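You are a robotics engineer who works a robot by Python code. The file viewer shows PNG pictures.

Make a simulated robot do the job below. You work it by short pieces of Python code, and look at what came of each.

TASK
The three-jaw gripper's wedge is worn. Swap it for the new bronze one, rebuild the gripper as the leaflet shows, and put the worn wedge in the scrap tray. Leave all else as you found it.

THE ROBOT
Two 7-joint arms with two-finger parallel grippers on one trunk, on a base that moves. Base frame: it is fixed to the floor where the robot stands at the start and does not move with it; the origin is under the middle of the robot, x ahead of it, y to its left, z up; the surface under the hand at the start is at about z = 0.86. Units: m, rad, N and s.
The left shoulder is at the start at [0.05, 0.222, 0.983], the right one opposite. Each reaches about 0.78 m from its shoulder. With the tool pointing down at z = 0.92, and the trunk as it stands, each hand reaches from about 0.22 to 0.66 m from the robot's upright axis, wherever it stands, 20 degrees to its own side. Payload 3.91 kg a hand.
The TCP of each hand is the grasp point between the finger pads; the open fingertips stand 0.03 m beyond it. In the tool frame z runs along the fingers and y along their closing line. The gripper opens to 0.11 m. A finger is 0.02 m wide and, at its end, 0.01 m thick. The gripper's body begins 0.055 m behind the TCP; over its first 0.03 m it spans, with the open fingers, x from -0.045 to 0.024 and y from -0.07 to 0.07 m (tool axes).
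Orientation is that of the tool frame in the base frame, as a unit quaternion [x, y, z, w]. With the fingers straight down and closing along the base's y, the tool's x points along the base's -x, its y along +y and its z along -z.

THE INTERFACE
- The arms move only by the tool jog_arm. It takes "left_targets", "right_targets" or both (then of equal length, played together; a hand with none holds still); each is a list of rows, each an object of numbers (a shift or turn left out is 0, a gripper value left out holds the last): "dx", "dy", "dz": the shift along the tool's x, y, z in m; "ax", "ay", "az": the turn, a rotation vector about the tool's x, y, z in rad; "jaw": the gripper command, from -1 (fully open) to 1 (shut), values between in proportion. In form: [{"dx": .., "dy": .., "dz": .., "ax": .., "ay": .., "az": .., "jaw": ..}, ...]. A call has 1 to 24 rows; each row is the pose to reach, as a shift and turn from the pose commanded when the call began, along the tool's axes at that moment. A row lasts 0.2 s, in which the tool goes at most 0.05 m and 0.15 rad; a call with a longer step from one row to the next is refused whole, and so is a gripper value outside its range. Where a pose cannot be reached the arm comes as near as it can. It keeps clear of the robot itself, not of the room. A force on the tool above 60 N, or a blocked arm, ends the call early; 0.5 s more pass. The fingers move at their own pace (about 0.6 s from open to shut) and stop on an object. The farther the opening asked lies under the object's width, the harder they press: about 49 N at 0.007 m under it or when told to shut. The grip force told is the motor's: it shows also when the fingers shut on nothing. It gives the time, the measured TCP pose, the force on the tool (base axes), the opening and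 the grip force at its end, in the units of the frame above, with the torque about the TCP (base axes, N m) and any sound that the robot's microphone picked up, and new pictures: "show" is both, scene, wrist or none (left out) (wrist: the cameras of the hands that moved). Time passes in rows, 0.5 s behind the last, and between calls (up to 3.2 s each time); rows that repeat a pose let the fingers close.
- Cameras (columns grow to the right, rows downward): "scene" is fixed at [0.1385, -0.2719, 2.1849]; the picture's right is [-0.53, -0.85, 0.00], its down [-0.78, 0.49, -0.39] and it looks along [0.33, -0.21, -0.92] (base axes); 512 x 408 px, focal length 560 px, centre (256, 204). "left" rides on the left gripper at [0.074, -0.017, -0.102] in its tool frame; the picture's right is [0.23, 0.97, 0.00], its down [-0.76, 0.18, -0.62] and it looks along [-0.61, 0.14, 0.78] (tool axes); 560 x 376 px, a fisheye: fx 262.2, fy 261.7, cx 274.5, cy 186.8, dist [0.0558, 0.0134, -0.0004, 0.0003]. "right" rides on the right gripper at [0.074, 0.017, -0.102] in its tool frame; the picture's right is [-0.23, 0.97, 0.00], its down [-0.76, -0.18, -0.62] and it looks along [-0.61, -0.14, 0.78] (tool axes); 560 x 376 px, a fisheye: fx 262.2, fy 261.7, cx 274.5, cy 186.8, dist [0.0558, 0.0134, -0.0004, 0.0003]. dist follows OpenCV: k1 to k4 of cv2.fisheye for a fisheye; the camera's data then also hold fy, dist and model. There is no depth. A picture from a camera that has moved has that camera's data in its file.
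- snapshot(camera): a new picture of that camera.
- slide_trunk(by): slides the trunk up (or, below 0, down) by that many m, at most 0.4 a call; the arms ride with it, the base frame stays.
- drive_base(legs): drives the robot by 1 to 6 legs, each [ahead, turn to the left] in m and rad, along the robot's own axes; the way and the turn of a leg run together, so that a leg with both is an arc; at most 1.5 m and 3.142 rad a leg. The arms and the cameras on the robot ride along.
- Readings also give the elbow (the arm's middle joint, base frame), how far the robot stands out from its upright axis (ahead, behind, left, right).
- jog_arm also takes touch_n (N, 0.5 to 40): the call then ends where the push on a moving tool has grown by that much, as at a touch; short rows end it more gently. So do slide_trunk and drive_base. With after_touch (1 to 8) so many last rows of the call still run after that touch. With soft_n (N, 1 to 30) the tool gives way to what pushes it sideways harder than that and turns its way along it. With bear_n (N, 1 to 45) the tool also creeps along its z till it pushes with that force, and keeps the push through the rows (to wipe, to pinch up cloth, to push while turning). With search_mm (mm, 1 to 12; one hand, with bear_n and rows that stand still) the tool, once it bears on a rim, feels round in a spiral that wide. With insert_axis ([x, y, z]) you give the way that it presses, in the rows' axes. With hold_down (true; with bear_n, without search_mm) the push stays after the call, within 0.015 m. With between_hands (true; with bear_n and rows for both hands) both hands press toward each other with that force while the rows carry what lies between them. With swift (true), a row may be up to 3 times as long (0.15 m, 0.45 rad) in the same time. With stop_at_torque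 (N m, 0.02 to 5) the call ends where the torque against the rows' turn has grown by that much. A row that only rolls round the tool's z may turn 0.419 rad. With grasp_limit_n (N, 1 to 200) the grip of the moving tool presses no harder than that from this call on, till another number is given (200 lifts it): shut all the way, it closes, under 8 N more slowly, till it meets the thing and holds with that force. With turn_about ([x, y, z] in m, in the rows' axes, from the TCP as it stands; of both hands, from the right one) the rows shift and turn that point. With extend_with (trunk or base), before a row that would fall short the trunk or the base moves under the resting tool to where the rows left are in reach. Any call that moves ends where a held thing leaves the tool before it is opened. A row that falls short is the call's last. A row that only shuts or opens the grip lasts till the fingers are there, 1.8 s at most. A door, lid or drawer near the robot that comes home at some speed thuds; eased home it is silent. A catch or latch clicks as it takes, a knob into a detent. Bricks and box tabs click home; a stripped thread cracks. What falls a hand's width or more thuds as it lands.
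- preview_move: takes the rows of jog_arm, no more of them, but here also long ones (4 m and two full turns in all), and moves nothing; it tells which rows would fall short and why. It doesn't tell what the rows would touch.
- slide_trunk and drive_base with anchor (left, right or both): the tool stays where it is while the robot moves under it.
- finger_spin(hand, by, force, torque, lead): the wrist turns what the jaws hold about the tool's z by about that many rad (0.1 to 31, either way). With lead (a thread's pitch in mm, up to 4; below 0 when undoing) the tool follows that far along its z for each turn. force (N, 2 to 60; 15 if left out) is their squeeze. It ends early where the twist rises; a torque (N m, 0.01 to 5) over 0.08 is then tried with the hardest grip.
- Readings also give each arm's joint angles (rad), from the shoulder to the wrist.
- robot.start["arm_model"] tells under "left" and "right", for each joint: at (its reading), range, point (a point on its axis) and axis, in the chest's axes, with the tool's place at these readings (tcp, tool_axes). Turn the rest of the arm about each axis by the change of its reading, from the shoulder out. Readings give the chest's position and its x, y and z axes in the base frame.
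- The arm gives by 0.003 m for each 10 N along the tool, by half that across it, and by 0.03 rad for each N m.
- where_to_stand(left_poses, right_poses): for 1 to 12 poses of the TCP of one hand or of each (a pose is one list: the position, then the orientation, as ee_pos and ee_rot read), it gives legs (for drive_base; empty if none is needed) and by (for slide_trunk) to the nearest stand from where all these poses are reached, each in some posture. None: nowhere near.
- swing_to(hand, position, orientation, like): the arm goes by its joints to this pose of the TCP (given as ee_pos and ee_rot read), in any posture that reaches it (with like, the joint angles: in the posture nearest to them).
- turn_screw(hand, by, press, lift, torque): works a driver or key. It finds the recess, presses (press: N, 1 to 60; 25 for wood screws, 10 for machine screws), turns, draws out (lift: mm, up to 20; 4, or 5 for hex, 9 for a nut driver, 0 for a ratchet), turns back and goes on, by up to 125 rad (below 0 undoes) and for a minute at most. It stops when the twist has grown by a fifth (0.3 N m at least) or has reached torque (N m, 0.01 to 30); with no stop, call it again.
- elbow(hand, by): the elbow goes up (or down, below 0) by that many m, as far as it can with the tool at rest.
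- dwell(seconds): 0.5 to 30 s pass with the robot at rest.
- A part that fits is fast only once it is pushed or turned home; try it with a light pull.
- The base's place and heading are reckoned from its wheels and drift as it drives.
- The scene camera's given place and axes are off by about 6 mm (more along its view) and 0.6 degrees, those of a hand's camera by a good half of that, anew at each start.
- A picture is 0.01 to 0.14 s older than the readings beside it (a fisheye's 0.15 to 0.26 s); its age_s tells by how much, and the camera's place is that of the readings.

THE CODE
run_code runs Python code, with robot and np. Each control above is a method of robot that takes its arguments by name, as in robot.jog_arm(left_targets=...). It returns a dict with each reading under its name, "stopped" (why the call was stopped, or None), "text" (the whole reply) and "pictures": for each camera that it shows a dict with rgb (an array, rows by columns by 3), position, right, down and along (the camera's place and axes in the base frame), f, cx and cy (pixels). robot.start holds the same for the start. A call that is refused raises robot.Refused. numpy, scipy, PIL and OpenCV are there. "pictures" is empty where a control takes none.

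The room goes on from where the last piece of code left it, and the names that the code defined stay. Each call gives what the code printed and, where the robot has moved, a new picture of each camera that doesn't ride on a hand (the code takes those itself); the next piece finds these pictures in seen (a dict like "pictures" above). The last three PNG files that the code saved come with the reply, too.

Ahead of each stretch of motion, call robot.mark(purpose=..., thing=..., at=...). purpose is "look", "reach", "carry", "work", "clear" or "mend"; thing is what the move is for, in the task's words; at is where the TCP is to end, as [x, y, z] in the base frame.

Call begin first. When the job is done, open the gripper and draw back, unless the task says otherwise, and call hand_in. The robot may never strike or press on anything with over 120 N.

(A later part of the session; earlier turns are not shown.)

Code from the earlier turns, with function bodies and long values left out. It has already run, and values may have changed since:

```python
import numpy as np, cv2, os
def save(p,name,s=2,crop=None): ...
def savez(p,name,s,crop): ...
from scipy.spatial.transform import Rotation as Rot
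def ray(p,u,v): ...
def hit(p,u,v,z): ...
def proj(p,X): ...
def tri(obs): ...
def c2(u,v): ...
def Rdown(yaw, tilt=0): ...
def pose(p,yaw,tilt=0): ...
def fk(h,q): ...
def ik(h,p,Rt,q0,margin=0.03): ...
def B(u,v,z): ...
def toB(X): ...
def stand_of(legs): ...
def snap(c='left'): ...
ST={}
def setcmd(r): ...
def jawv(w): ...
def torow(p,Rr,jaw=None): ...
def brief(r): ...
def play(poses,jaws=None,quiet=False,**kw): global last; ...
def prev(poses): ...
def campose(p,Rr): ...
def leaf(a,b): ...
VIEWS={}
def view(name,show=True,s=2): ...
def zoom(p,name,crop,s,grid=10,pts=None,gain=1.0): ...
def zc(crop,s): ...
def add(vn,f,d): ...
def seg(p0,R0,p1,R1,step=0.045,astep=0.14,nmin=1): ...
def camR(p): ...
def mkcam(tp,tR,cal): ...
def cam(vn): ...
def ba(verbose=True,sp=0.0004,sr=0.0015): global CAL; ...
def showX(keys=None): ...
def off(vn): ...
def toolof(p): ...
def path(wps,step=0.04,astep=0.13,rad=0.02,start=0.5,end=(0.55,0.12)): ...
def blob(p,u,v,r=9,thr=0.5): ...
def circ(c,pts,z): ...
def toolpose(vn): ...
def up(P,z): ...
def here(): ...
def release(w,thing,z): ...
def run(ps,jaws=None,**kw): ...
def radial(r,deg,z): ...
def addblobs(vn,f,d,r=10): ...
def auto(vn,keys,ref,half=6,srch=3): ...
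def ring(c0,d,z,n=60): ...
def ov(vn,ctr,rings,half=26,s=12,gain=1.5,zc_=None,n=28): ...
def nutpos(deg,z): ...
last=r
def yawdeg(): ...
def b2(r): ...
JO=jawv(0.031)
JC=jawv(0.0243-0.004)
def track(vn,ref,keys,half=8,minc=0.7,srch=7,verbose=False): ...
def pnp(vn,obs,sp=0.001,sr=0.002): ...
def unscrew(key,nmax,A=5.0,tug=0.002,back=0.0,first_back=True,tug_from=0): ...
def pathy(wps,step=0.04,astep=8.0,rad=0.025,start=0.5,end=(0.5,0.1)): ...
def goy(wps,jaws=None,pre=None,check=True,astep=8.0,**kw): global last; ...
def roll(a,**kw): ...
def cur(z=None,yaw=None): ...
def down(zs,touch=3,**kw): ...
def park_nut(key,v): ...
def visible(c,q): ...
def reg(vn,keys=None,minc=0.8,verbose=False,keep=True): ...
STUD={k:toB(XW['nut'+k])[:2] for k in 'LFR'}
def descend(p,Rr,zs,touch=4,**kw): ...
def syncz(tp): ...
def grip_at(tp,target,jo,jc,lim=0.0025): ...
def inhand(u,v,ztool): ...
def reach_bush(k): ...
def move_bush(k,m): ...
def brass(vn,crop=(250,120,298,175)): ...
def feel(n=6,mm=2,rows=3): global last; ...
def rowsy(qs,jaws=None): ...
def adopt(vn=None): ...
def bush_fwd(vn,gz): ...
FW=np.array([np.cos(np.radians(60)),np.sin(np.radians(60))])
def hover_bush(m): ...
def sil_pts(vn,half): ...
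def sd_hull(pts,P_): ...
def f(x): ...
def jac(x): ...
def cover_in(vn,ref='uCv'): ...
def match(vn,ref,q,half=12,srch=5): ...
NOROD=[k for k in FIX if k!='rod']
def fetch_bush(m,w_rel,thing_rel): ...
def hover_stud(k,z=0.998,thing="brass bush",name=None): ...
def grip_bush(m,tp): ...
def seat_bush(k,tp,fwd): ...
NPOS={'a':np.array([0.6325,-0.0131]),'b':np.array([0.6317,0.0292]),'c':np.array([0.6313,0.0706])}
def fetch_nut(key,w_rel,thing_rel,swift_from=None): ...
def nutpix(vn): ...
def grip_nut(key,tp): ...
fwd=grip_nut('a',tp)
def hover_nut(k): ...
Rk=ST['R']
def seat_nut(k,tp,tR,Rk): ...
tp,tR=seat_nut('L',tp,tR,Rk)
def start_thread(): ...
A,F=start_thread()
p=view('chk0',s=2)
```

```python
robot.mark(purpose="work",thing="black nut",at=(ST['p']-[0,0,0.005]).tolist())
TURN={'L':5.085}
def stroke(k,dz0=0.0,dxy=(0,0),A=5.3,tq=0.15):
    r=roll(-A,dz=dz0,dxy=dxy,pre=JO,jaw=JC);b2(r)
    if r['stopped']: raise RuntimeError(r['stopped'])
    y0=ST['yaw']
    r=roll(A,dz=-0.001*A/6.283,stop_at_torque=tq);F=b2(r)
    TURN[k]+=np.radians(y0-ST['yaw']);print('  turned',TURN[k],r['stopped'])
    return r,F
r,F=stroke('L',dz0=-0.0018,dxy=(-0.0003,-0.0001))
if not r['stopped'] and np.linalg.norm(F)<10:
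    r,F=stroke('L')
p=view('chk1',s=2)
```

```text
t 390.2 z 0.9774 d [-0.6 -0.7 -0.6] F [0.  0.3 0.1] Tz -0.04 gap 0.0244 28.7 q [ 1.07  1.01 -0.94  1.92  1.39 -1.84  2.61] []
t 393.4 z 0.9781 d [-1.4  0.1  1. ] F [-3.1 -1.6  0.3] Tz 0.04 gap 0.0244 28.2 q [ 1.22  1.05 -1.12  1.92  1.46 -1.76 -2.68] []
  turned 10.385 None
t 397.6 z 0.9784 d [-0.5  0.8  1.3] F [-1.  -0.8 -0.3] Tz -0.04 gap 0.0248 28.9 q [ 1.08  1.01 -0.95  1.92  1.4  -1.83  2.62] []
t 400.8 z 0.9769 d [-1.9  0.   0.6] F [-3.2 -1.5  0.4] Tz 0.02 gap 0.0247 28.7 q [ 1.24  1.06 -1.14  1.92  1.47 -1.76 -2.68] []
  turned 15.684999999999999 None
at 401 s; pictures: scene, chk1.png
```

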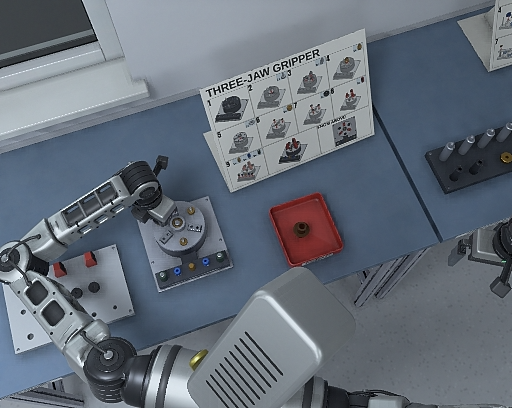

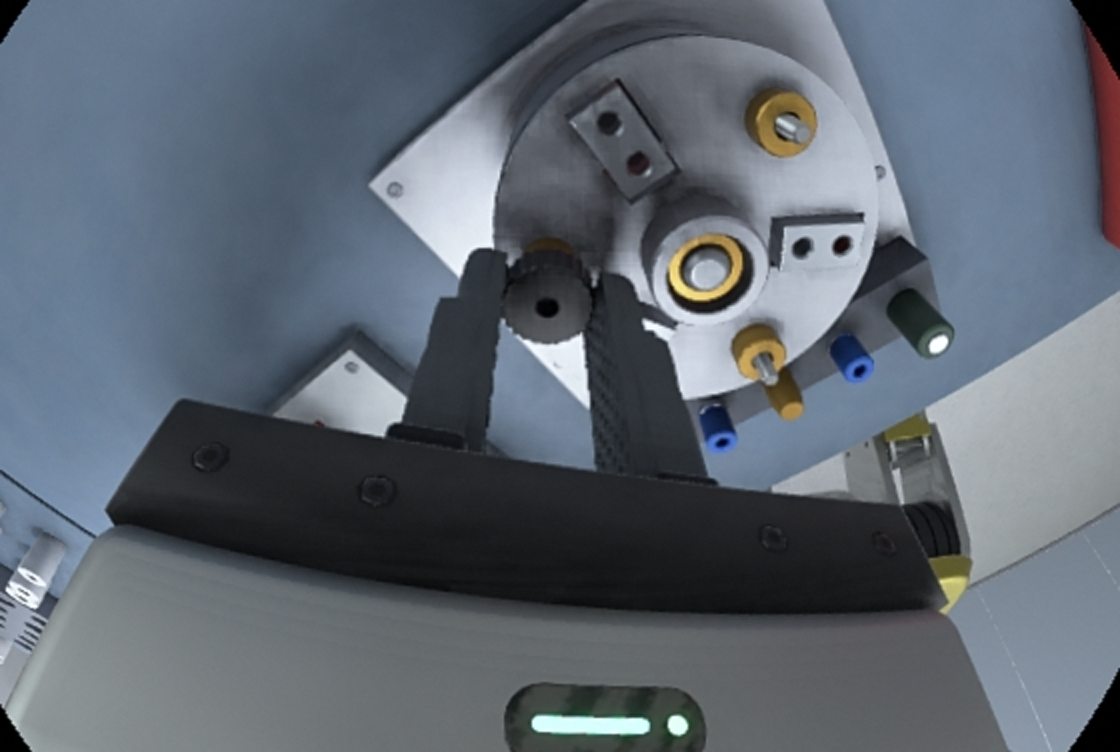

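```python
for i in range(2):
    r,F=stroke('L')
    if r['stopped'] or np.linalg.norm(F)>10 or abs(r['left_wrist_torque'][2])>0.1: break
print(r['text'])
p=view('chk2',s=2)
```

```text
t 405.3 z 0.9760 d [-1.4 -1.3 -0.3] F [0.4 0.1 0.1] Tz -0.05 gap 0.0246 28.4 q [ 1.1   1.02 -0.97  1.92  1.41 -1.83  2.62] []
t 408.5 z 0.9748 d [-2.6 -1.2 -0.7] F [-3.2  0.1  0.6] Tz 0.04 gap 0.0246 28.4 q [ 1.21  1.05 -1.13  1.92  1.45 -1.75 -2.68] []
  turned 20.985 None
t 412.8 z 0.9751 d [-1.1  1.  -0.4] F [ 0.6 -0.6 -0.7] Tz 0.05 gap 0.0245 29.2 q [ 1.1   1.02 -0.97  1.92  1.4  -1.83  2.62] []
t 415.7 z 0.9733 d [-1.1 -0.7  0. ] F [-0.2 -1.3  0.3] Tz -0.13 gap 0.0243 27.8 q [ 1.19  1.04 -1.1   1.92  1.45 -1.76 -1.37] ['stopped in row 11 (left hand): the torque grew by the amount asked; the commanded pose is now the measured one']
  turned 24.975774299311112 stopped in row 11 (left hand): the torque grew by the amount asked; the commanded pose is now the measured one
time: 415.7
left_ee_pos: [0.6714, -0.3131, 0.9733]
left_ee_rot: [0.995, 0.099, -0.003, 0.0]
left_wrist_force: [-0.5, -1.2, 0.3]
left_wrist_torque: [-0.04, -0.01, -0.13]
left_finger_gap: 0.0243
left_grip_force: 27.8
left_joint angles: [1.194, 1.045, -1.098, 1.922, 1.449, -1.765, -1.368]
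left_elbow: [0.6543, -0.0303, 1.1125]
right_ee_pos: [0.1729, -0.7895, 1.1717]
right_ee_rot: [0.37, 0.929, 0.0, -0.001]
right_wrist_force: [-0.4, 0.6, 0.0]
right_wrist_torque: [0.01, 0.0, -0.02]
right_finger_gap: 0.1099
right_grip_force: 0.1
right_joint angles: [-0.176, 2.135, 0.372, 1.648, 2.138, -1.669, 0.264]
right_elbow: [-0.0719, -0.6399, 1.3201]
left joints allow a turn about the tool's z of: [1.571, -4.363]
trunk travel left (down, up): [-0.406, 0.077]
robot x, y, heading: [0.1792, -0.227, -0.753]
stands out: [0.474, 0.293, 0.541, 0.539]
chest position: [0.1802, -0.2307, 1.164]
chest axes: [[0.7271, -0.6865, -0.0001], [0.6865, 0.7271, 0.0001], [0.0, -0.0001, 1.0]]
stopped in row 11 (left hand): the torque grew by the amount asked; the commanded pose is now the measured one
at 416 s; pictures: scene, chk2.png
```

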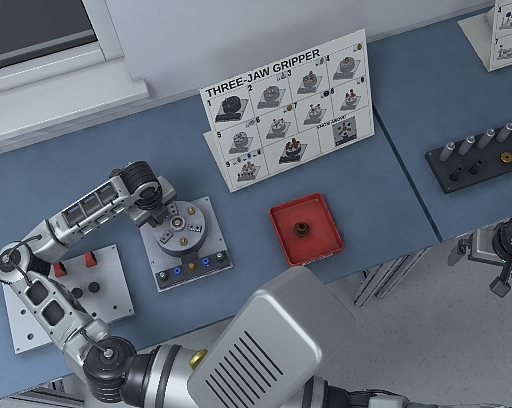

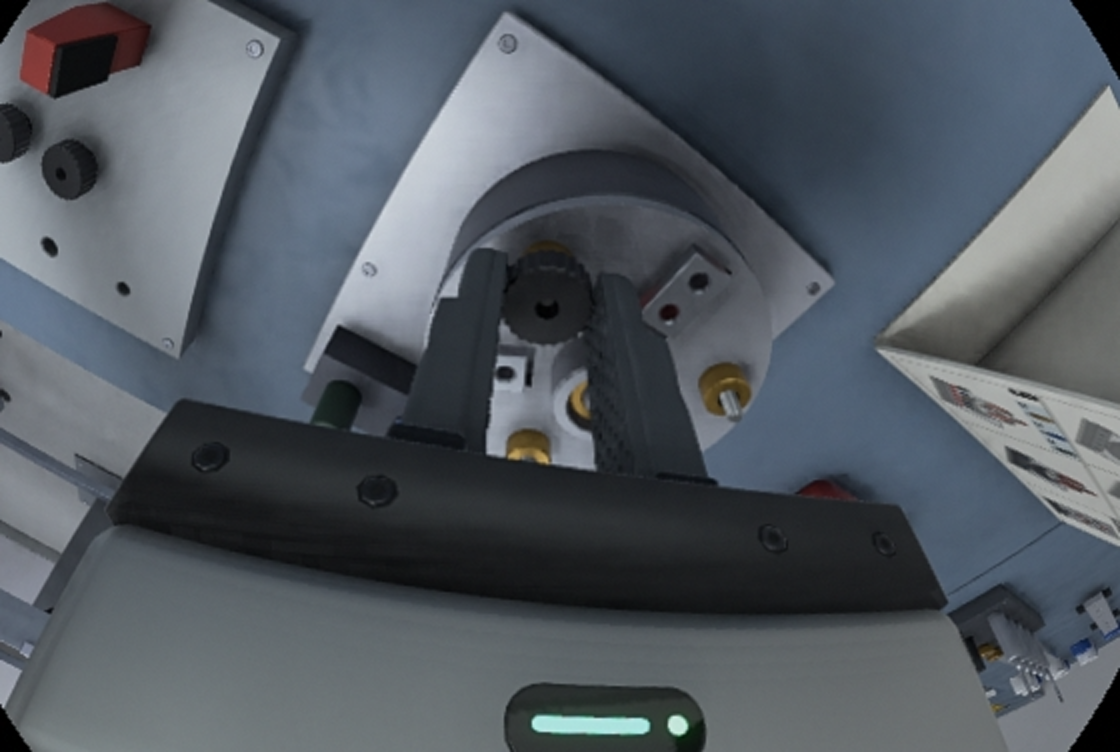

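```python
y0=ST['yaw']
r=roll(0.4,maxr=0.06,stop_at_torque=0.45);b2(r);print(np.radians(y0-ST['yaw']))
p=view('chk3',s=3);p['contact']=True
```

```text
t 418.1 z 0.9733 d [-1.2 -0.6  0. ] F [-0.9 -0.2  0.2] Tz 0.2 gap 0.0243 27.6 q [ 1.2   1.04 -1.1   1.92  1.45 -1.76 -1.76] []
0.4000000000000003
at 418 s; pictures: scene, chk3.png
```

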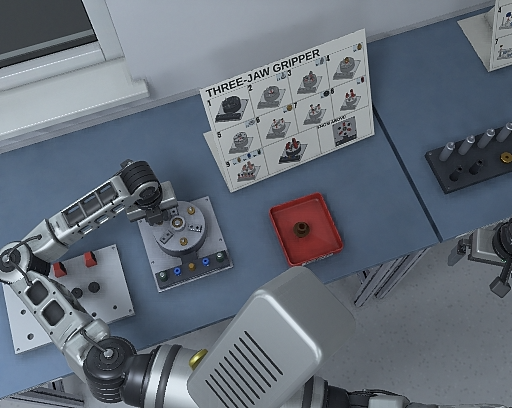

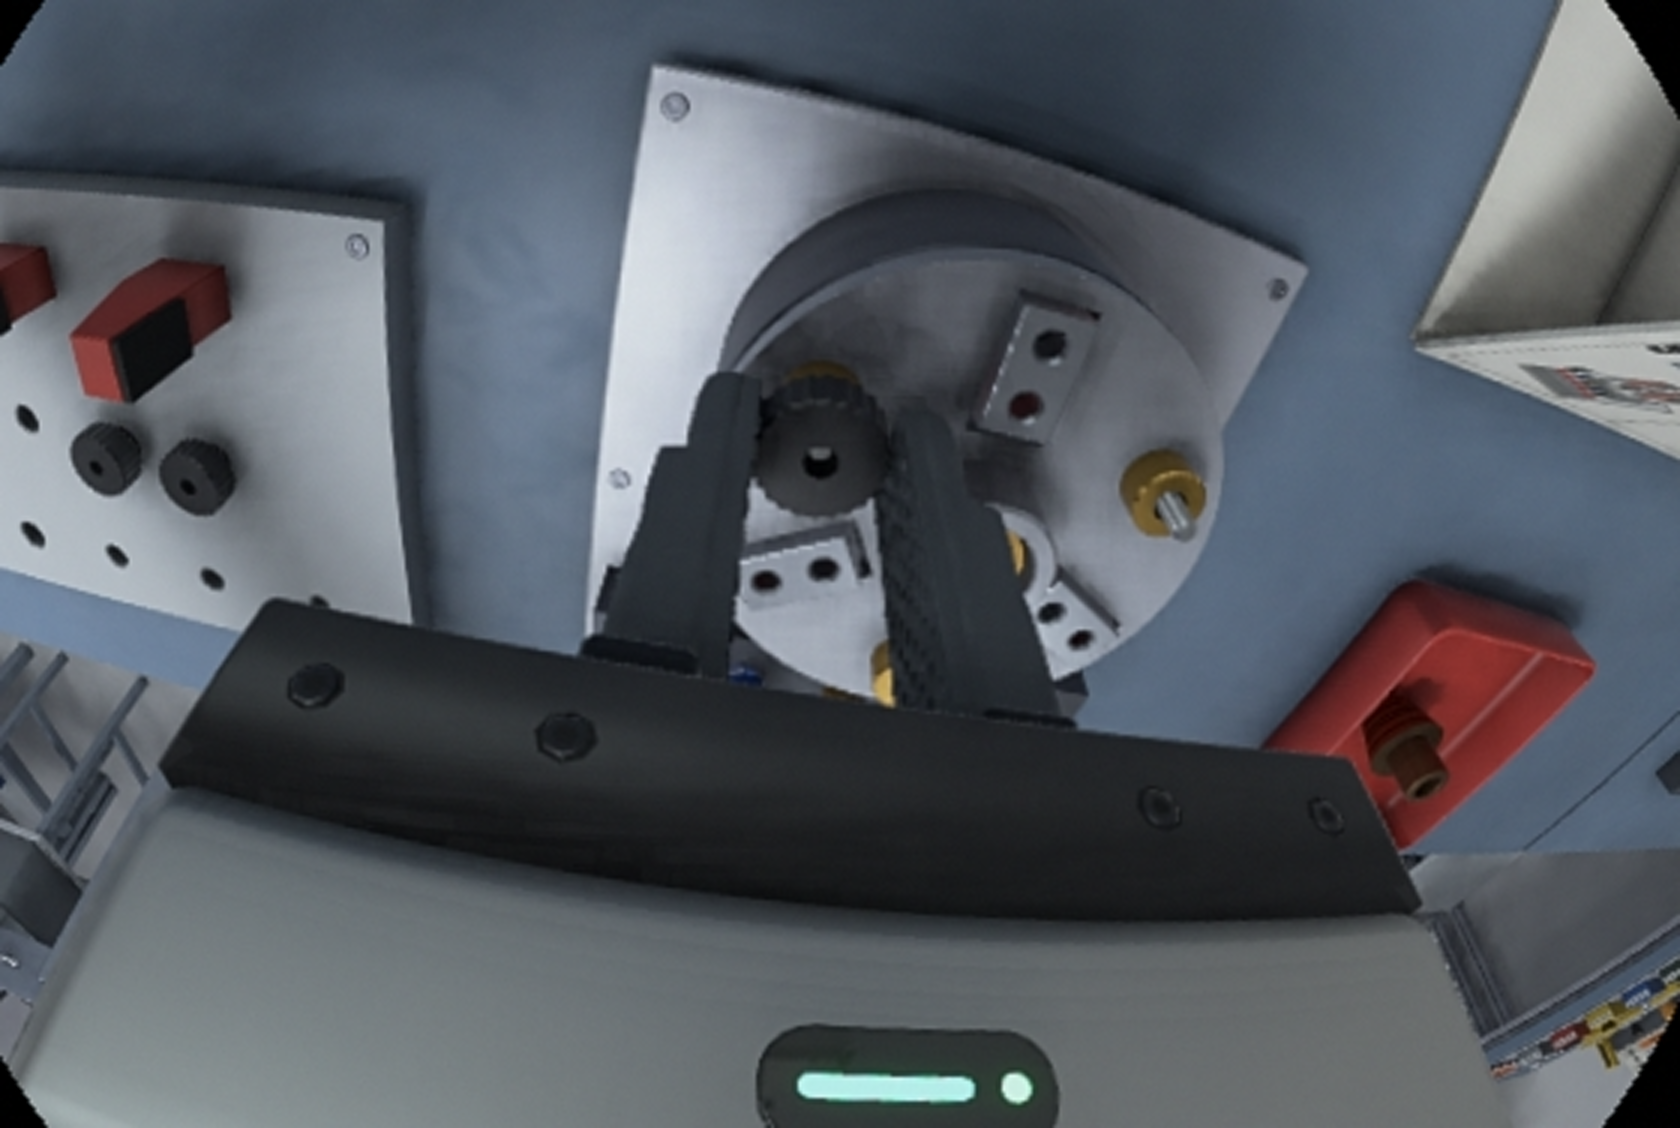

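```python
from PIL import Image
def crop(vn,box,s=10,gain=2.5):
    a=VIEWS[vn]['rgb'][box[1]:box[3],box[0]:box[2]].astype(float)*gain
    return np.array(Image.fromarray(np.clip(a,0,255).astype(np.uint8)).resize(((box[2]-box[0])*s,(box[3]-box[1])*s),Image.BICUBIC))
box=(240,112,310,182)
Image.fromarray(np.hstack([crop(v,box,7) for v in ('chk1','chk2','chk3')])).save('cmp.png')
print([k for k in VIEWS])
```

```text
['leaf', 'v1', 'v0', 'v2', 'gC', 'upC', 'p1', 'p1d', 'p1e', 'aA', 'gA', 'hA', 'dA', 'aB', 'gB', 'hB', 'dB', 'anL', 'gnL', 'unL', 's1', 's2', 's3', 's4', 's5', 's6', 's7', 's8', 'anF', 'sF1', 'sF2', 'setnF', 'anR', 'sR2', 'setnR', 'abL', 'gbL', 'ubL', 'hm3', 'dm3', 'abF', 'gbF', 'hm2', 'dm2', 'abR', 'gbR', 'hm1', 'dm1', 'aCv', 'gCv', 'uCv', 'dCv', 'aW', 'gW', 'uW', 'hT', 'dT', 'hW', 'aN', 'gN', 'hN', 'dN', 'aC2', 'hC2', 'dC2', 'dC3', 'fm1', 'gm1', 'hsR', 'dsR', 'fm2', 'gm2', 'hsF', 'dsF', 'fm3', 'gm3', 'hsL', 'dsL', 'fna', 'gna', 'hnL', 'dnL', 't1', 'chk0', 'chk1', 'chk2', 'chk3']
at 418 s; pictures: cmp.png
```

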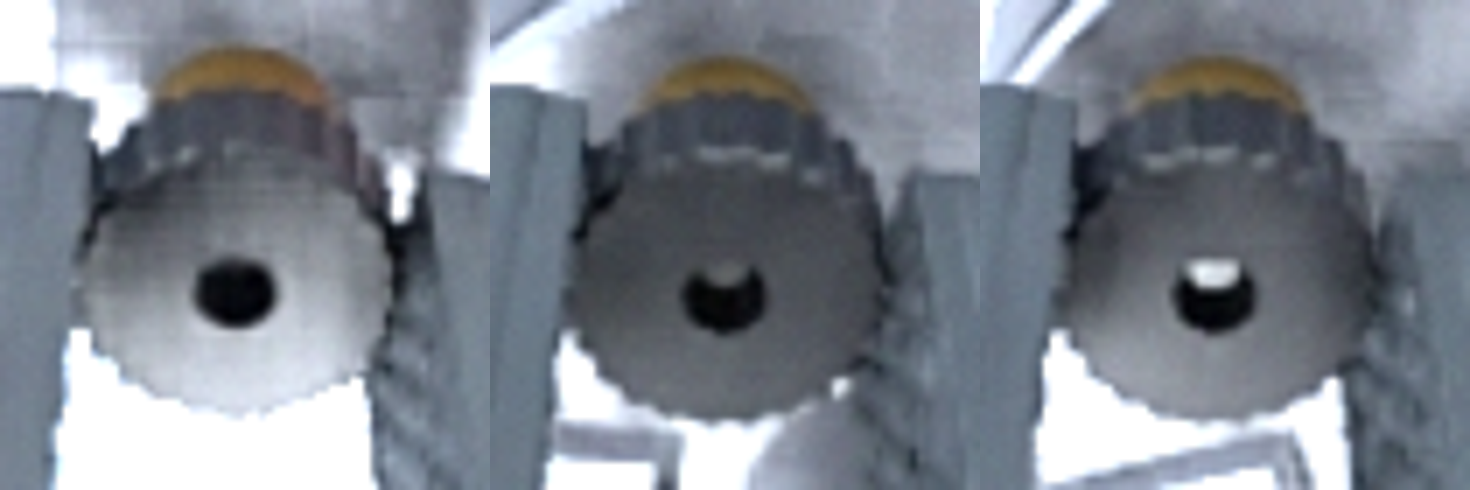

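```python
y0=ST['yaw']
r=roll(0.3,maxr=0.05,stop_at_torque=0.15);b2(r);print(np.radians(y0-ST['yaw']))
p=view('chk4',False);p['contact']=True
Image.fromarray(np.hstack([crop(v,box,7) for v in ('gnL','chk3','chk4')])).save('cmp.png')
```

```text
t 419.8 z 0.9733 d [-1.  -0.5  0. ] F [-0.5 -0.7  0.2] Tz 0.21 gap 0.0243 28.1 q [ 1.2   1.04 -1.1   1.92  1.45 -1.77 -2.06] []
0.3000000000000001
at 420 s; pictures: scene, cmp.png
```

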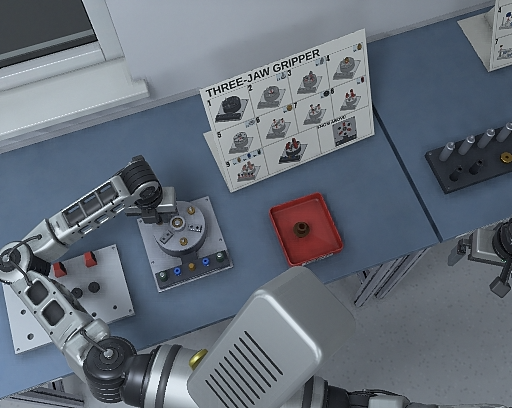

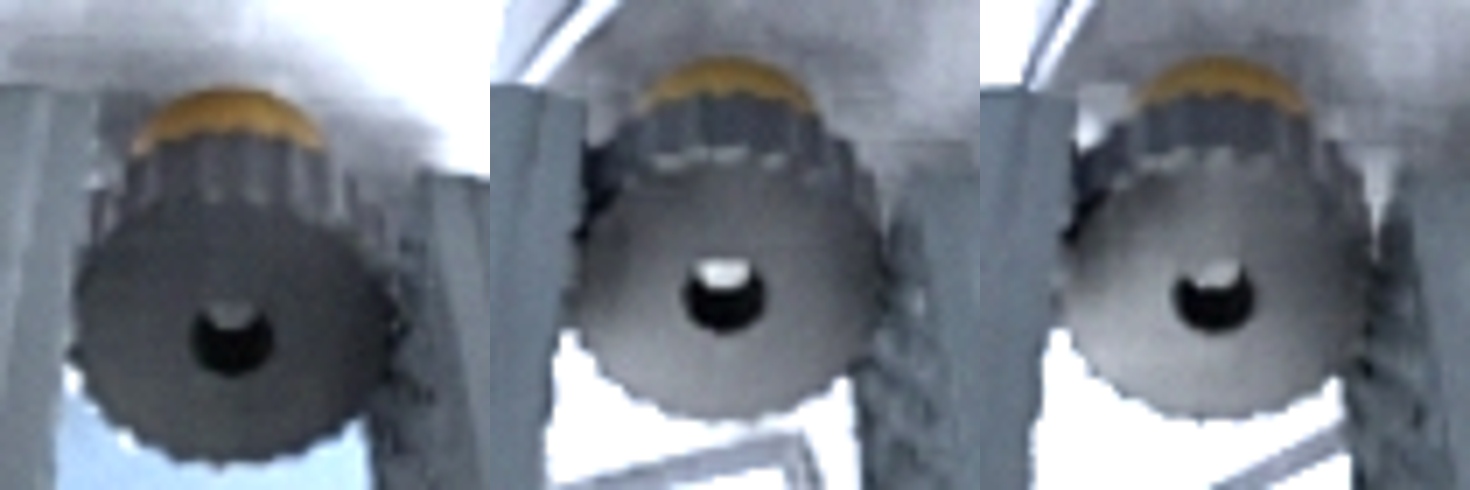

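```python
import cv2
from scipy.ndimage import map_coordinates
import matplotlib
print(matplotlib.__version__)
```

```text
Traceback (most recent call last):
  File "code104", line 3, in <module>
    import matplotlib
ModuleNotFoundError: No module named 'matplotlib'
at 420 s; pictures: none, as the robot has not moved
```

```python
def crop2(vn,box,s=20,lo=20,hi=110):
    a=VIEWS[vn]['rgb'][box[1]:box[3],box[0]:box[2]].astype(float)
    a=np.clip((a-lo)/(hi-lo),0,1)*255
    return np.array(Image.fromarray(a.astype(np.uint8)).resize(((box[2]-box[0])*s,(box[3]-box[1])*s),Image.LANCZOS))
b1=(248,120,300,142);b3=(248,160,300,176)
Image.fromarray(np.vstack([np.hstack([crop2(v,b1,14),np.pad(crop2(v,b3,14,20,230),((0,84),(0,0),(0,0)))]) for v in ('chk2','chk3','chk4')])).save('cmp.png')
```

```text
at 420 s; pictures: cmp.png
```

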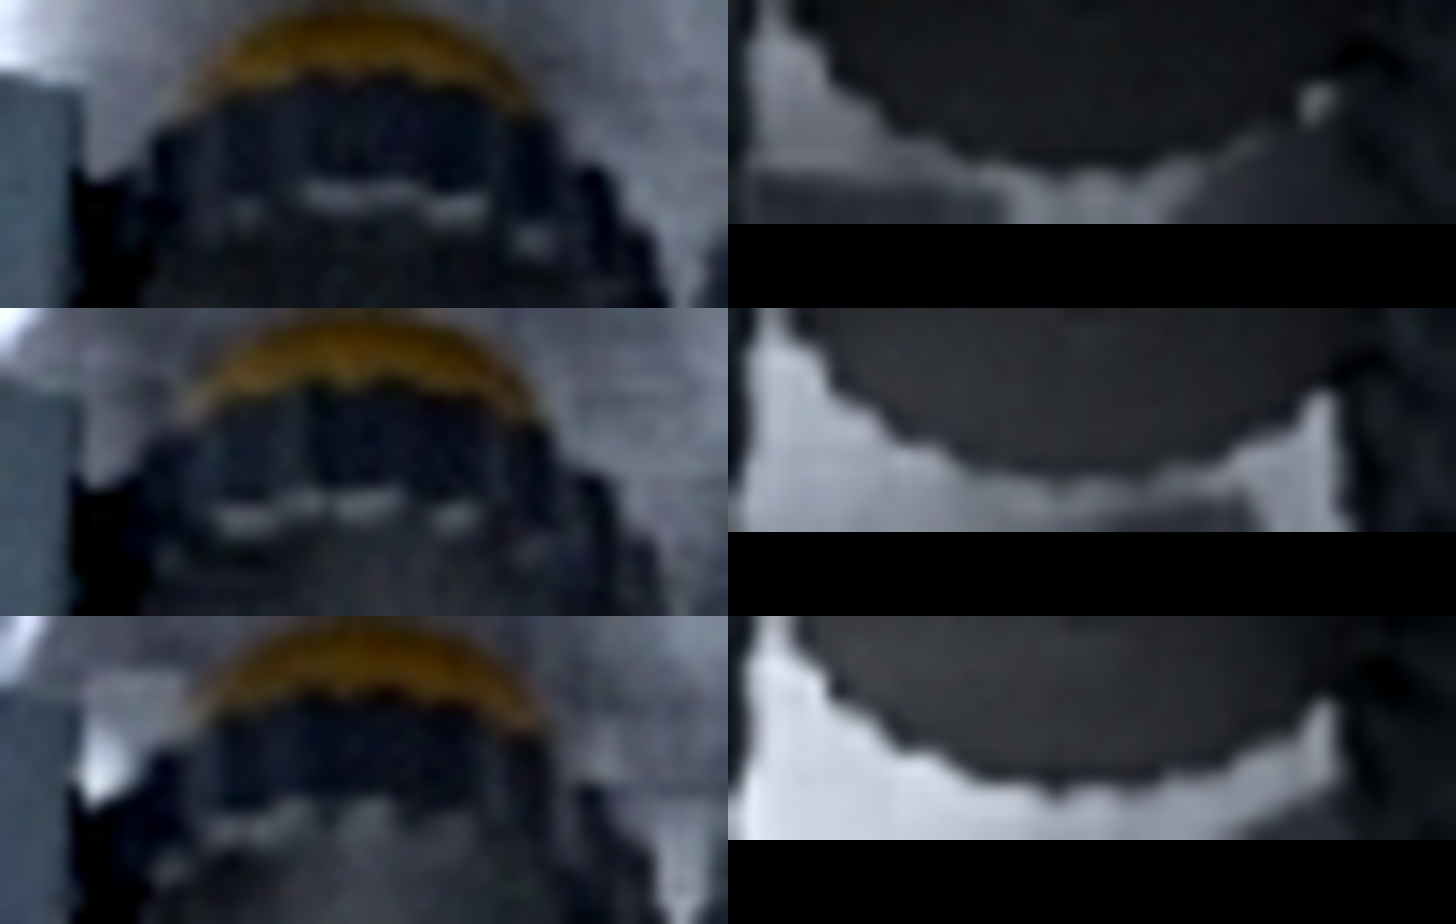

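```python
y0=ST['yaw']
r=roll(0.68,maxr=0.07,stop_at_torque=0.15);b2(r);print(np.radians(y0-ST['yaw']))
p=view('chk5',False);p['contact']=True
Image.fromarray(np.vstack([np.hstack([crop2(v,b1,14),np.pad(crop2(v,b3,14,20,230),((0,84),(0,0),(0,0)))]) for v in ('chk4','chk5')])).save('cmp.png')
```

```text
t 425.1 z 0.9732 d [-0.9 -0.4 -0.1] F [-0.4 -1.1  0.5] Tz 0.3 gap 0.0244 28.6 q [ 1.23  1.06 -1.14  1.92  1.46 -1.74 -2.74] []
0.68
at 425 s; pictures: scene, cmp.png
```

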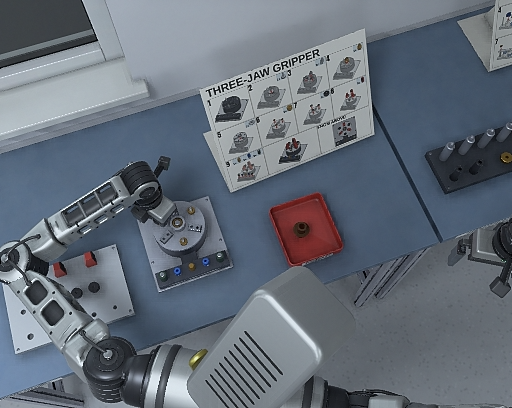

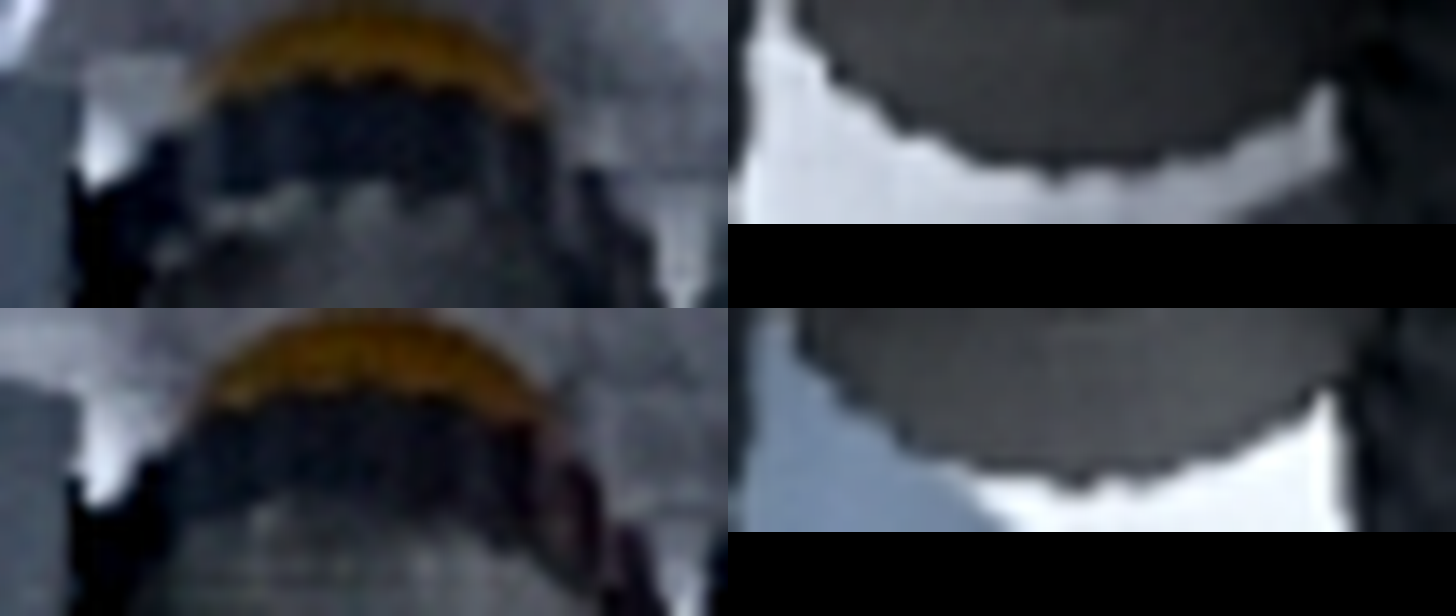

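```python
import types
fs=[(f.__code__.co_filename,n) for n,f in globals().items() if isinstance(f,types.FunctionType) and f.__code__.co_filename.startswith('code')]
print(sorted(fs,key=lambda x:int(x[0][4:])))
```

```text
[('code1', 'save'), ('code2', 'savez'), ('code3', 'ray'), ('code3', 'hit'), ('code3', 'proj'), ('code3', 'tri'), ('code3', 'c2'), ('code4', 'Rdown'), ('code4', 'pose'), ('code5', 'fk'), ('code5', 'ik'), ('code5', 'B'), ('code5', 'toB'), ('code6', 'stand_of'), ('code7', 'snap'), ('code9', 'setcmd'), ('code9', 'jawv'), ('code9', 'torow'), ('code9', 'brief'), ('code9', 'play'), ('code9', 'prev'), ('code9', 'campose'), ('code10', 'leaf'), ('code11', 'view'), ('code12', 'zoom'), ('code12', 'zc'), ('code12', 'f1'), ('code12', 'f2'), ('code12', 'f3'), ('code12', 'fz'), ('code12', 'f2x'), ('code13', 'add'), ('code14', 'seg'), ('code17', 'camR'), ('code17', 'mkcam'), ('code17', 'cam'), ('code17', 'ba'), ('code17', 'showX'), ('code18', 'off'), ('code21', 'toolof'), ('code22', 'path'), ('code23', 'blob'), ('code23', 'circ'), ('code24', 'toolpose'), ('code28', 'up'), ('code28', 'here'), ('code28', 'release'), ('code28', 'run'), ('code31', 'radial'), ('code34', 'addblobs'), ('code36', 'auto'), ('code38', 'ring'), ('code38', 'ov'), ('code39', 'nutpos'), ('code44', 'b2'), ('code44', 'yawdeg'), ('code48', 'track'), ('code48', 'pnp'), ('code49', 'unscrew'), ('code49', '_roll'), ('code52', 'roll'), ('code52', 'pathy'), ('code52', 'goy'), ('code52', 'cur'), ('code56', 'down'), ('code58', 'park_nut'), ('code59', 'visible'), ('code59', 'reg'), ('code60', 'descend'), ('code60', 'syncz'), ('code60', 'grip_at'), ('code61', 'inhand'), ('code63', 'reach_bush'), ('code63', 'move_bush'), ('code64', 'brass'), ('code66', 'f'), ('code66', 'feel'), ('code67', 'rowsy'), ('code67', 'hover_bush'),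 ('code67', 'adopt'), ('code67', 'bush_fwd'), ('code79', 'sil_pts'), ('code79', 'sd_hull'), ('code79', 'jac'), ('code83', 'cover_in'), ('code84', 'match'), ('code88', 'fetch_bush'), ('code88', 'hover_stud'), ('code90', 'grip_bush'), ('code91', 'seat_bush'), ('code93', 'fetch_nut'), ('code94', 'nutpix'), ('code94', 'grip_nut'), ('code94', 'hover_nut'), ('code95', 'seat_nut'), ('code96', 'start_thread'), ('code99', 'stroke'), ('code102', 'crop'), ('code105', 'crop2')]
at 425 s; pictures: none, as the robot has not moved
```

```python
r=roll(-1.6,pre=JO,jaw=1.0,dxy=(-0.0001,-0.0001));b2(r)
p=view('chk6',False);p['contact']=True
y0=ST['yaw']
r=roll(1.2,maxr=0.08,stop_at_torque=0.42);b2(r);print(np.radians(y0-ST['yaw']))
p=view('chk7',False);p['contact']=True
Image.fromarray(np.vstack([np.hstack([crop2(v,b1,14),np.pad(crop2(v,b3,14,20,230),((0,84),(0,0),(0,0)))]) for v in ('chk6','chk7')])).save('cmp.png')
```

```text
t 427.4 z 0.9737 d [-0.9 -0.7  0.4] F [-0.3  0.3  1.3] Tz 0.08 gap 0.0241 48.7 q [ 1.22  1.05 -1.11  1.92  1.46 -1.77 -1.14] []
t 432.1 z 0.9737 d [-1.  -0.4  0. ] F [ 0.6  1.5 -0.5] Tz -0.19 gap 0.0241 49.3 q [ 1.22  1.05 -1.11  1.92  1.46 -1.77 -2.04] ['stopped in row 14 (left hand): the torque grew by the amount asked; the commanded pose is now the measured one']
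0.8966631441137215
at 432 s; pictures: scene, cmp.png
```

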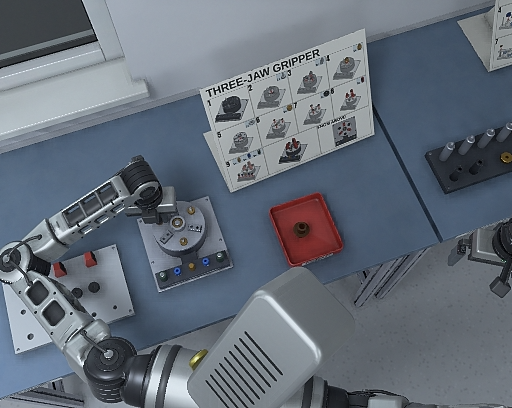

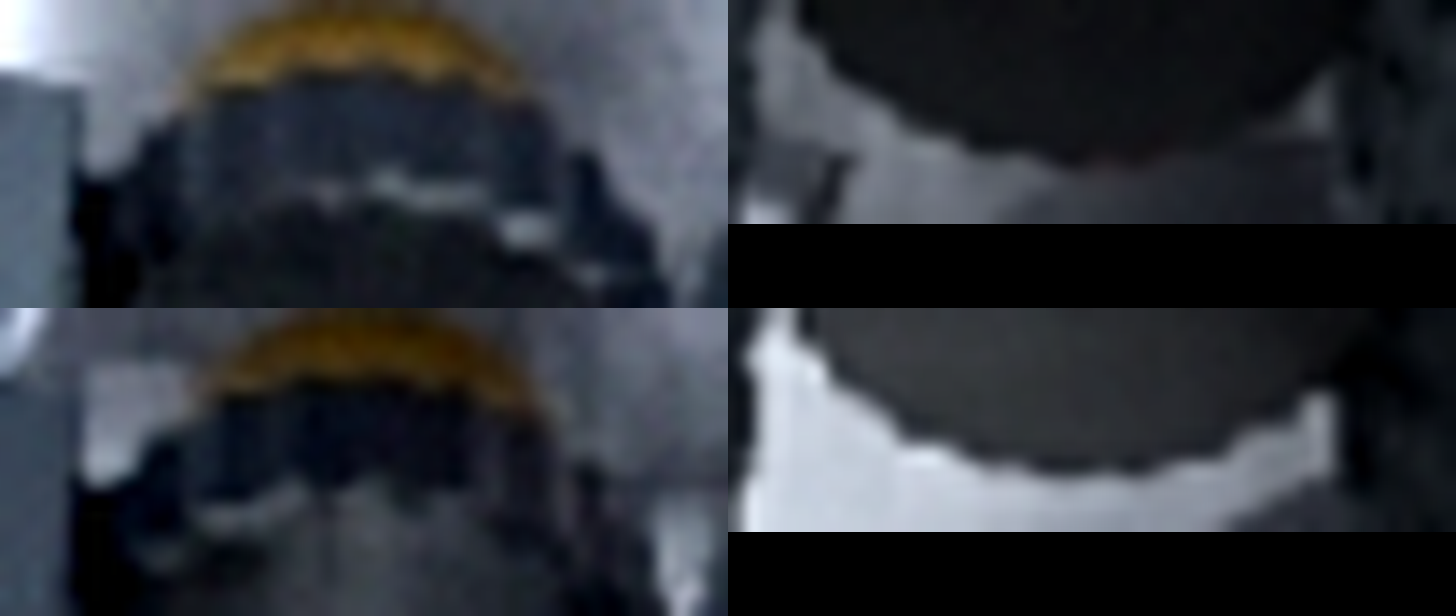

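```python
print(cur())
tp,tR=fetch_nut('b',0.032,"black nut")
save(VIEWS['fnb'],'a.png',2)
```

```text
(np.float64(0.7237190100785305), np.float64(-0.16224277022206327), np.float64(0.9737), np.float64(-195.10587405426125))
t 435.9 B [0.6278 0.0288 0.9477] dcmd mm [-4.5 -0.8  2.7] drot [-0.003  0.007  0.014] F [ 1.2  0.2 -0.1] T [-0.02  0.03 -0.02] gap 0.0341 grip 0.2 stop None
    ["left joints allow a turn about the tool's z of: [5.061, -0.873]"]
   q [1.016, 1.927, -1.23, 2.389, 1.571, -1.311, 2.096] rows 15
t 436.7 B [0.628  0.028  0.9304] dcmd mm [-4.3 -1.6  3.4] drot [-0.001  0.006  0.01 ] F [0.8 0.4 0. ] T [ 0.04 -0.04 -0.03] gap 0.0341 grip 0.0 stop None
    ["left joints allow a turn about the tool's z of: [5.061, -0.873]"]
   q [0.984, 1.908, -1.274, 2.381, 1.515, -1.258, 2.11] rows 3
reg fnb (6, 0.2) ['f1', 'f2', 'f3', 'f4', 'pBR', 'sLB'] TCP [0.628  0.028  0.9306] -cmd [-4.3 -1.6  3.6] [-1.5  6.2  7. ]
at 437 s; pictures: scene, a.png
```

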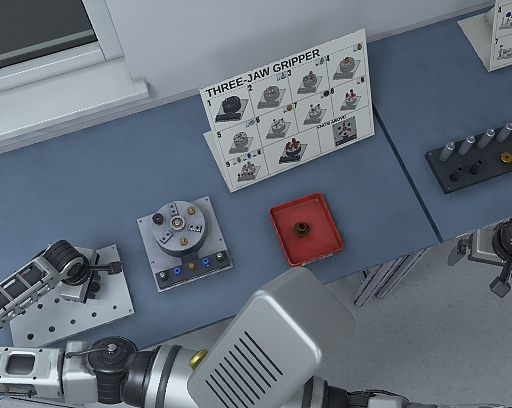

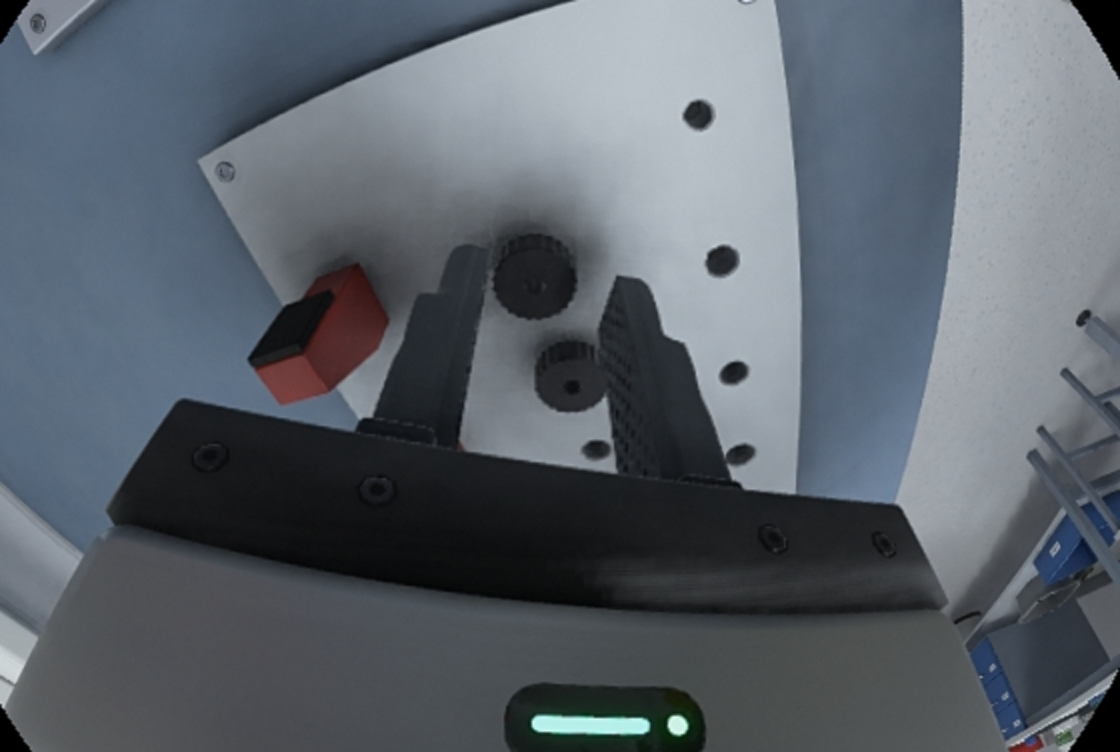

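```python
print(last['text'])
print(NPOS,FW)
r=robot.snapshot(camera='left');print(r['text'][:600])
for vn in ('fna','gna','setnF','setnR','s8'): print(vn,toB(VIEWS[vn]['tp']-VIEWS[vn]['cp'])*1000, toB(toolpose(vn)[0]-VIEWS[vn]['cp'])*1000)
print(robot.preview_move(left_targets=[torow(B(0.6365,0.031,0.9124),ST['R'])])['text'])
```

```text
time: 436.7
left_ee_pos: [0.6196, -0.1064, 0.9304]
left_ee_rot: [-0.409, 0.913, 0.001, -0.003]
left_wrist_force: [0.9, 0.2, 0.0]
left_wrist_torque: [0.03, -0.05, -0.03]
left_finger_gap: 0.0341
left_grip_force: 0.0
left_joint angles: [0.984, 1.908, -1.274, 2.381, 1.515, -1.258, 2.11]
left_elbow: [0.5181, 0.1486, 1.211]
right_ee_pos: [0.1728, -0.7894, 1.1718]
right_ee_rot: [0.37, 0.929, 0.0, -0.001]
right_wrist_force: [-0.2, -0.4, -0.9]
right_wrist_torque: [-0.01, -0.01, 0.02]
right_finger_gap: 0.1099
right_grip_force: 0.0
right_joint angles: [-0.176, 2.14, 0.375, 1.641, 2.143, -1.674, 0.26]
right_elbow: [-0.0677, -0.6393, 1.323]
left joints allow a turn about the tool's z of: [5.061, -0.873]
trunk travel left (down, up): [-0.402, 0.08]
robot x, y, heading: [0.1792, -0.227, -0.753]
stands out: [0.423, 0.293, 0.573, 0.538]
chest position: [0.18, -0.2306, 1.1605]
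chest axes: [[0.7271, -0.6866, 0.0], [0.6866, 0.7271, 0.0], [0.0, 0.0, 1.0]]
{'a': array([ 0.6325, -0.0131]), 'b': array([0.6317, 0.0292]), 'c': array([0.6313, 0.0706])} [0.5   0.866]
taken
fna [ 0.1519  0.42   -1.3   ] [-0.1002 -0.845  -0.5133]
gna [0.8865 0.2885 0.4   ] [-0.2144 -0.642   0.1326]
setnF [-0.9449 -0.284   0.5   ] [-0.302  -0.7928 -0.6301]
setnR [ 0.1096 -1.1431  0.5   ] [ 0.5289 -1.0774  0.8627]
s8 [-1.2891 -0.8052  0.5   ] [-0.7119 -1.3998  0.0899]
every row is in reach
at 437 s; pictures: scene
```

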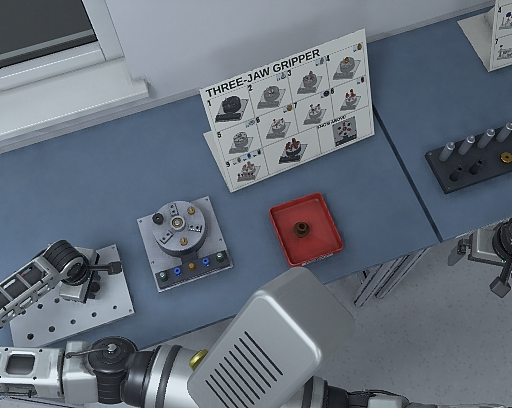

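```python
def resync(vn,off=(0.0003,0.0008,0)):
    """take the pose found in a picture (and the readings) as the commanded one"""
    tp,tR=toolpose(vn);Rm=Rot.from_quat(last['left_ee_rot'])
    Rn=Rot.from_rotvec((tR*Rm.inv()).as_rotvec()/2)*Rm
    e=(Rn*ST['R'].inv()).as_rotvec()
    ST['p']=(2*tp+np.array(last['left_ee_pos']))/3+B(*off);ST['R']=Rn;ST['yaw']+=np.degrees(e[2])
resync('fnb');print(cur())
fwd=grip_nut('b',tp)
save(VIEWS['gnb'],'a.png',2)
```

```text
(np.float64(0.6283276456269011), np.float64(0.02881740000617282), np.float64(0.9305377943067531), np.float64(60.481490477061755))
t 437.7 B [0.6302 0.0308 0.9106] dcmd mm [-0.1  0.2 -1.8] drot [0.005 0.002 0.002] F [-0.2  1.  -0.1] T [0.02 0.02 0.01] gap 0.0341 grip 0.0 stop None
    ["left joints allow a turn about the tool's z of: [5.061, -0.873]"]
   q [0.949, 1.88, -1.314, 2.36, 1.452, -1.211, 2.119] rows 3
t 438.4 z 0.9105 d [-0.1  0.2 -1.9] F [-0.2  0.1  0.2] Tz 0.03 gap 0.0248 29.0 q [ 0.95  1.88 -1.31  2.36  1.45 -1.21  2.12] []
reg gnb (4, 0.18) ['f1', 'f2', 'f3', 'pBR'] TCP [0.6305 0.0296 0.9108] -cmd [ 0.1 -0.9 -1.6] [ 4.1  1.3 -0.8]
match (array([0., 2.]), 0.97) 175.07664410058027 172.7449899799599 dz -0.0013725125211021538
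fwd by fit 0.0008717446834359475 by pixels 0.001016492487338708
at 438 s; pictures: scene, a.png
```

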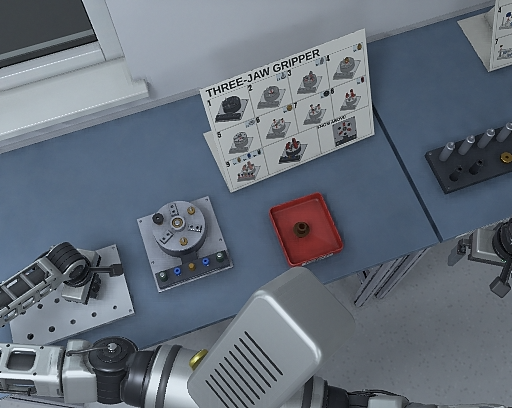

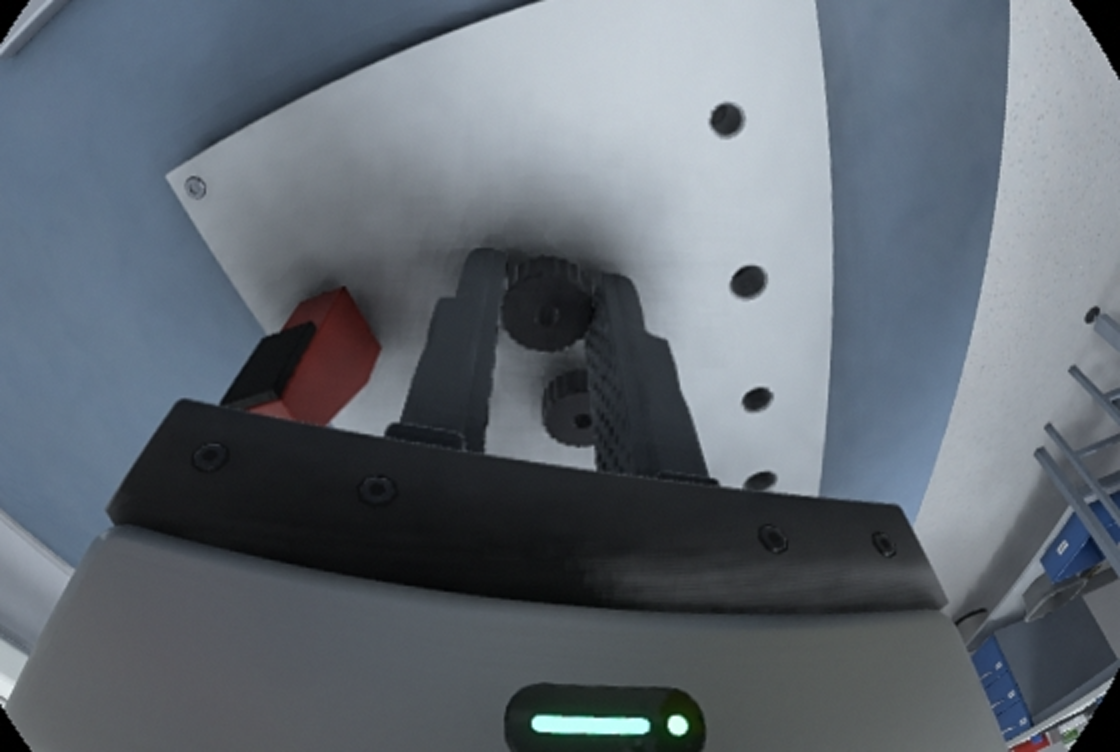

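```python
syncz(toolpose('gnb')[0]+[0,0,0.0008])
tp,tR=hover_nut('F');print(STUD['F'],toB(tp+tR.apply([0,0,0.02]))[:2]+fwd*FW)
```

```text
t 440.8 B [ 0.6565 -0.2049  0.9957] dcmd mm [ 2.1 -1.4 -1.3] drot [0.005 0.002 0.002] F [ 0.3  0.3 -0.9] T [-0.01 -0.01  0.02] gap 0.0248 grip 29.1 stop None
    ["left joints allow a turn about the tool's z of: [5.585, -0.175]"]
   q [1.346, 0.934, -1.215, 2.082, 1.543, -1.794, 2.712] rows 10
reg hnF (6, 0.19) ['f1', 'pFR', 'sRB', 'blueL', 'blueR', 'sil'] TCP [ 0.6559 -0.2049  0.9966] -cmd [ 1.5 -1.4 -0.4] [5.6 3.2 1.8]
[ 0.6543 -0.2029] [ 0.6562 -0.204 ]
at 441 s; pictures: scene, hnF.png
```

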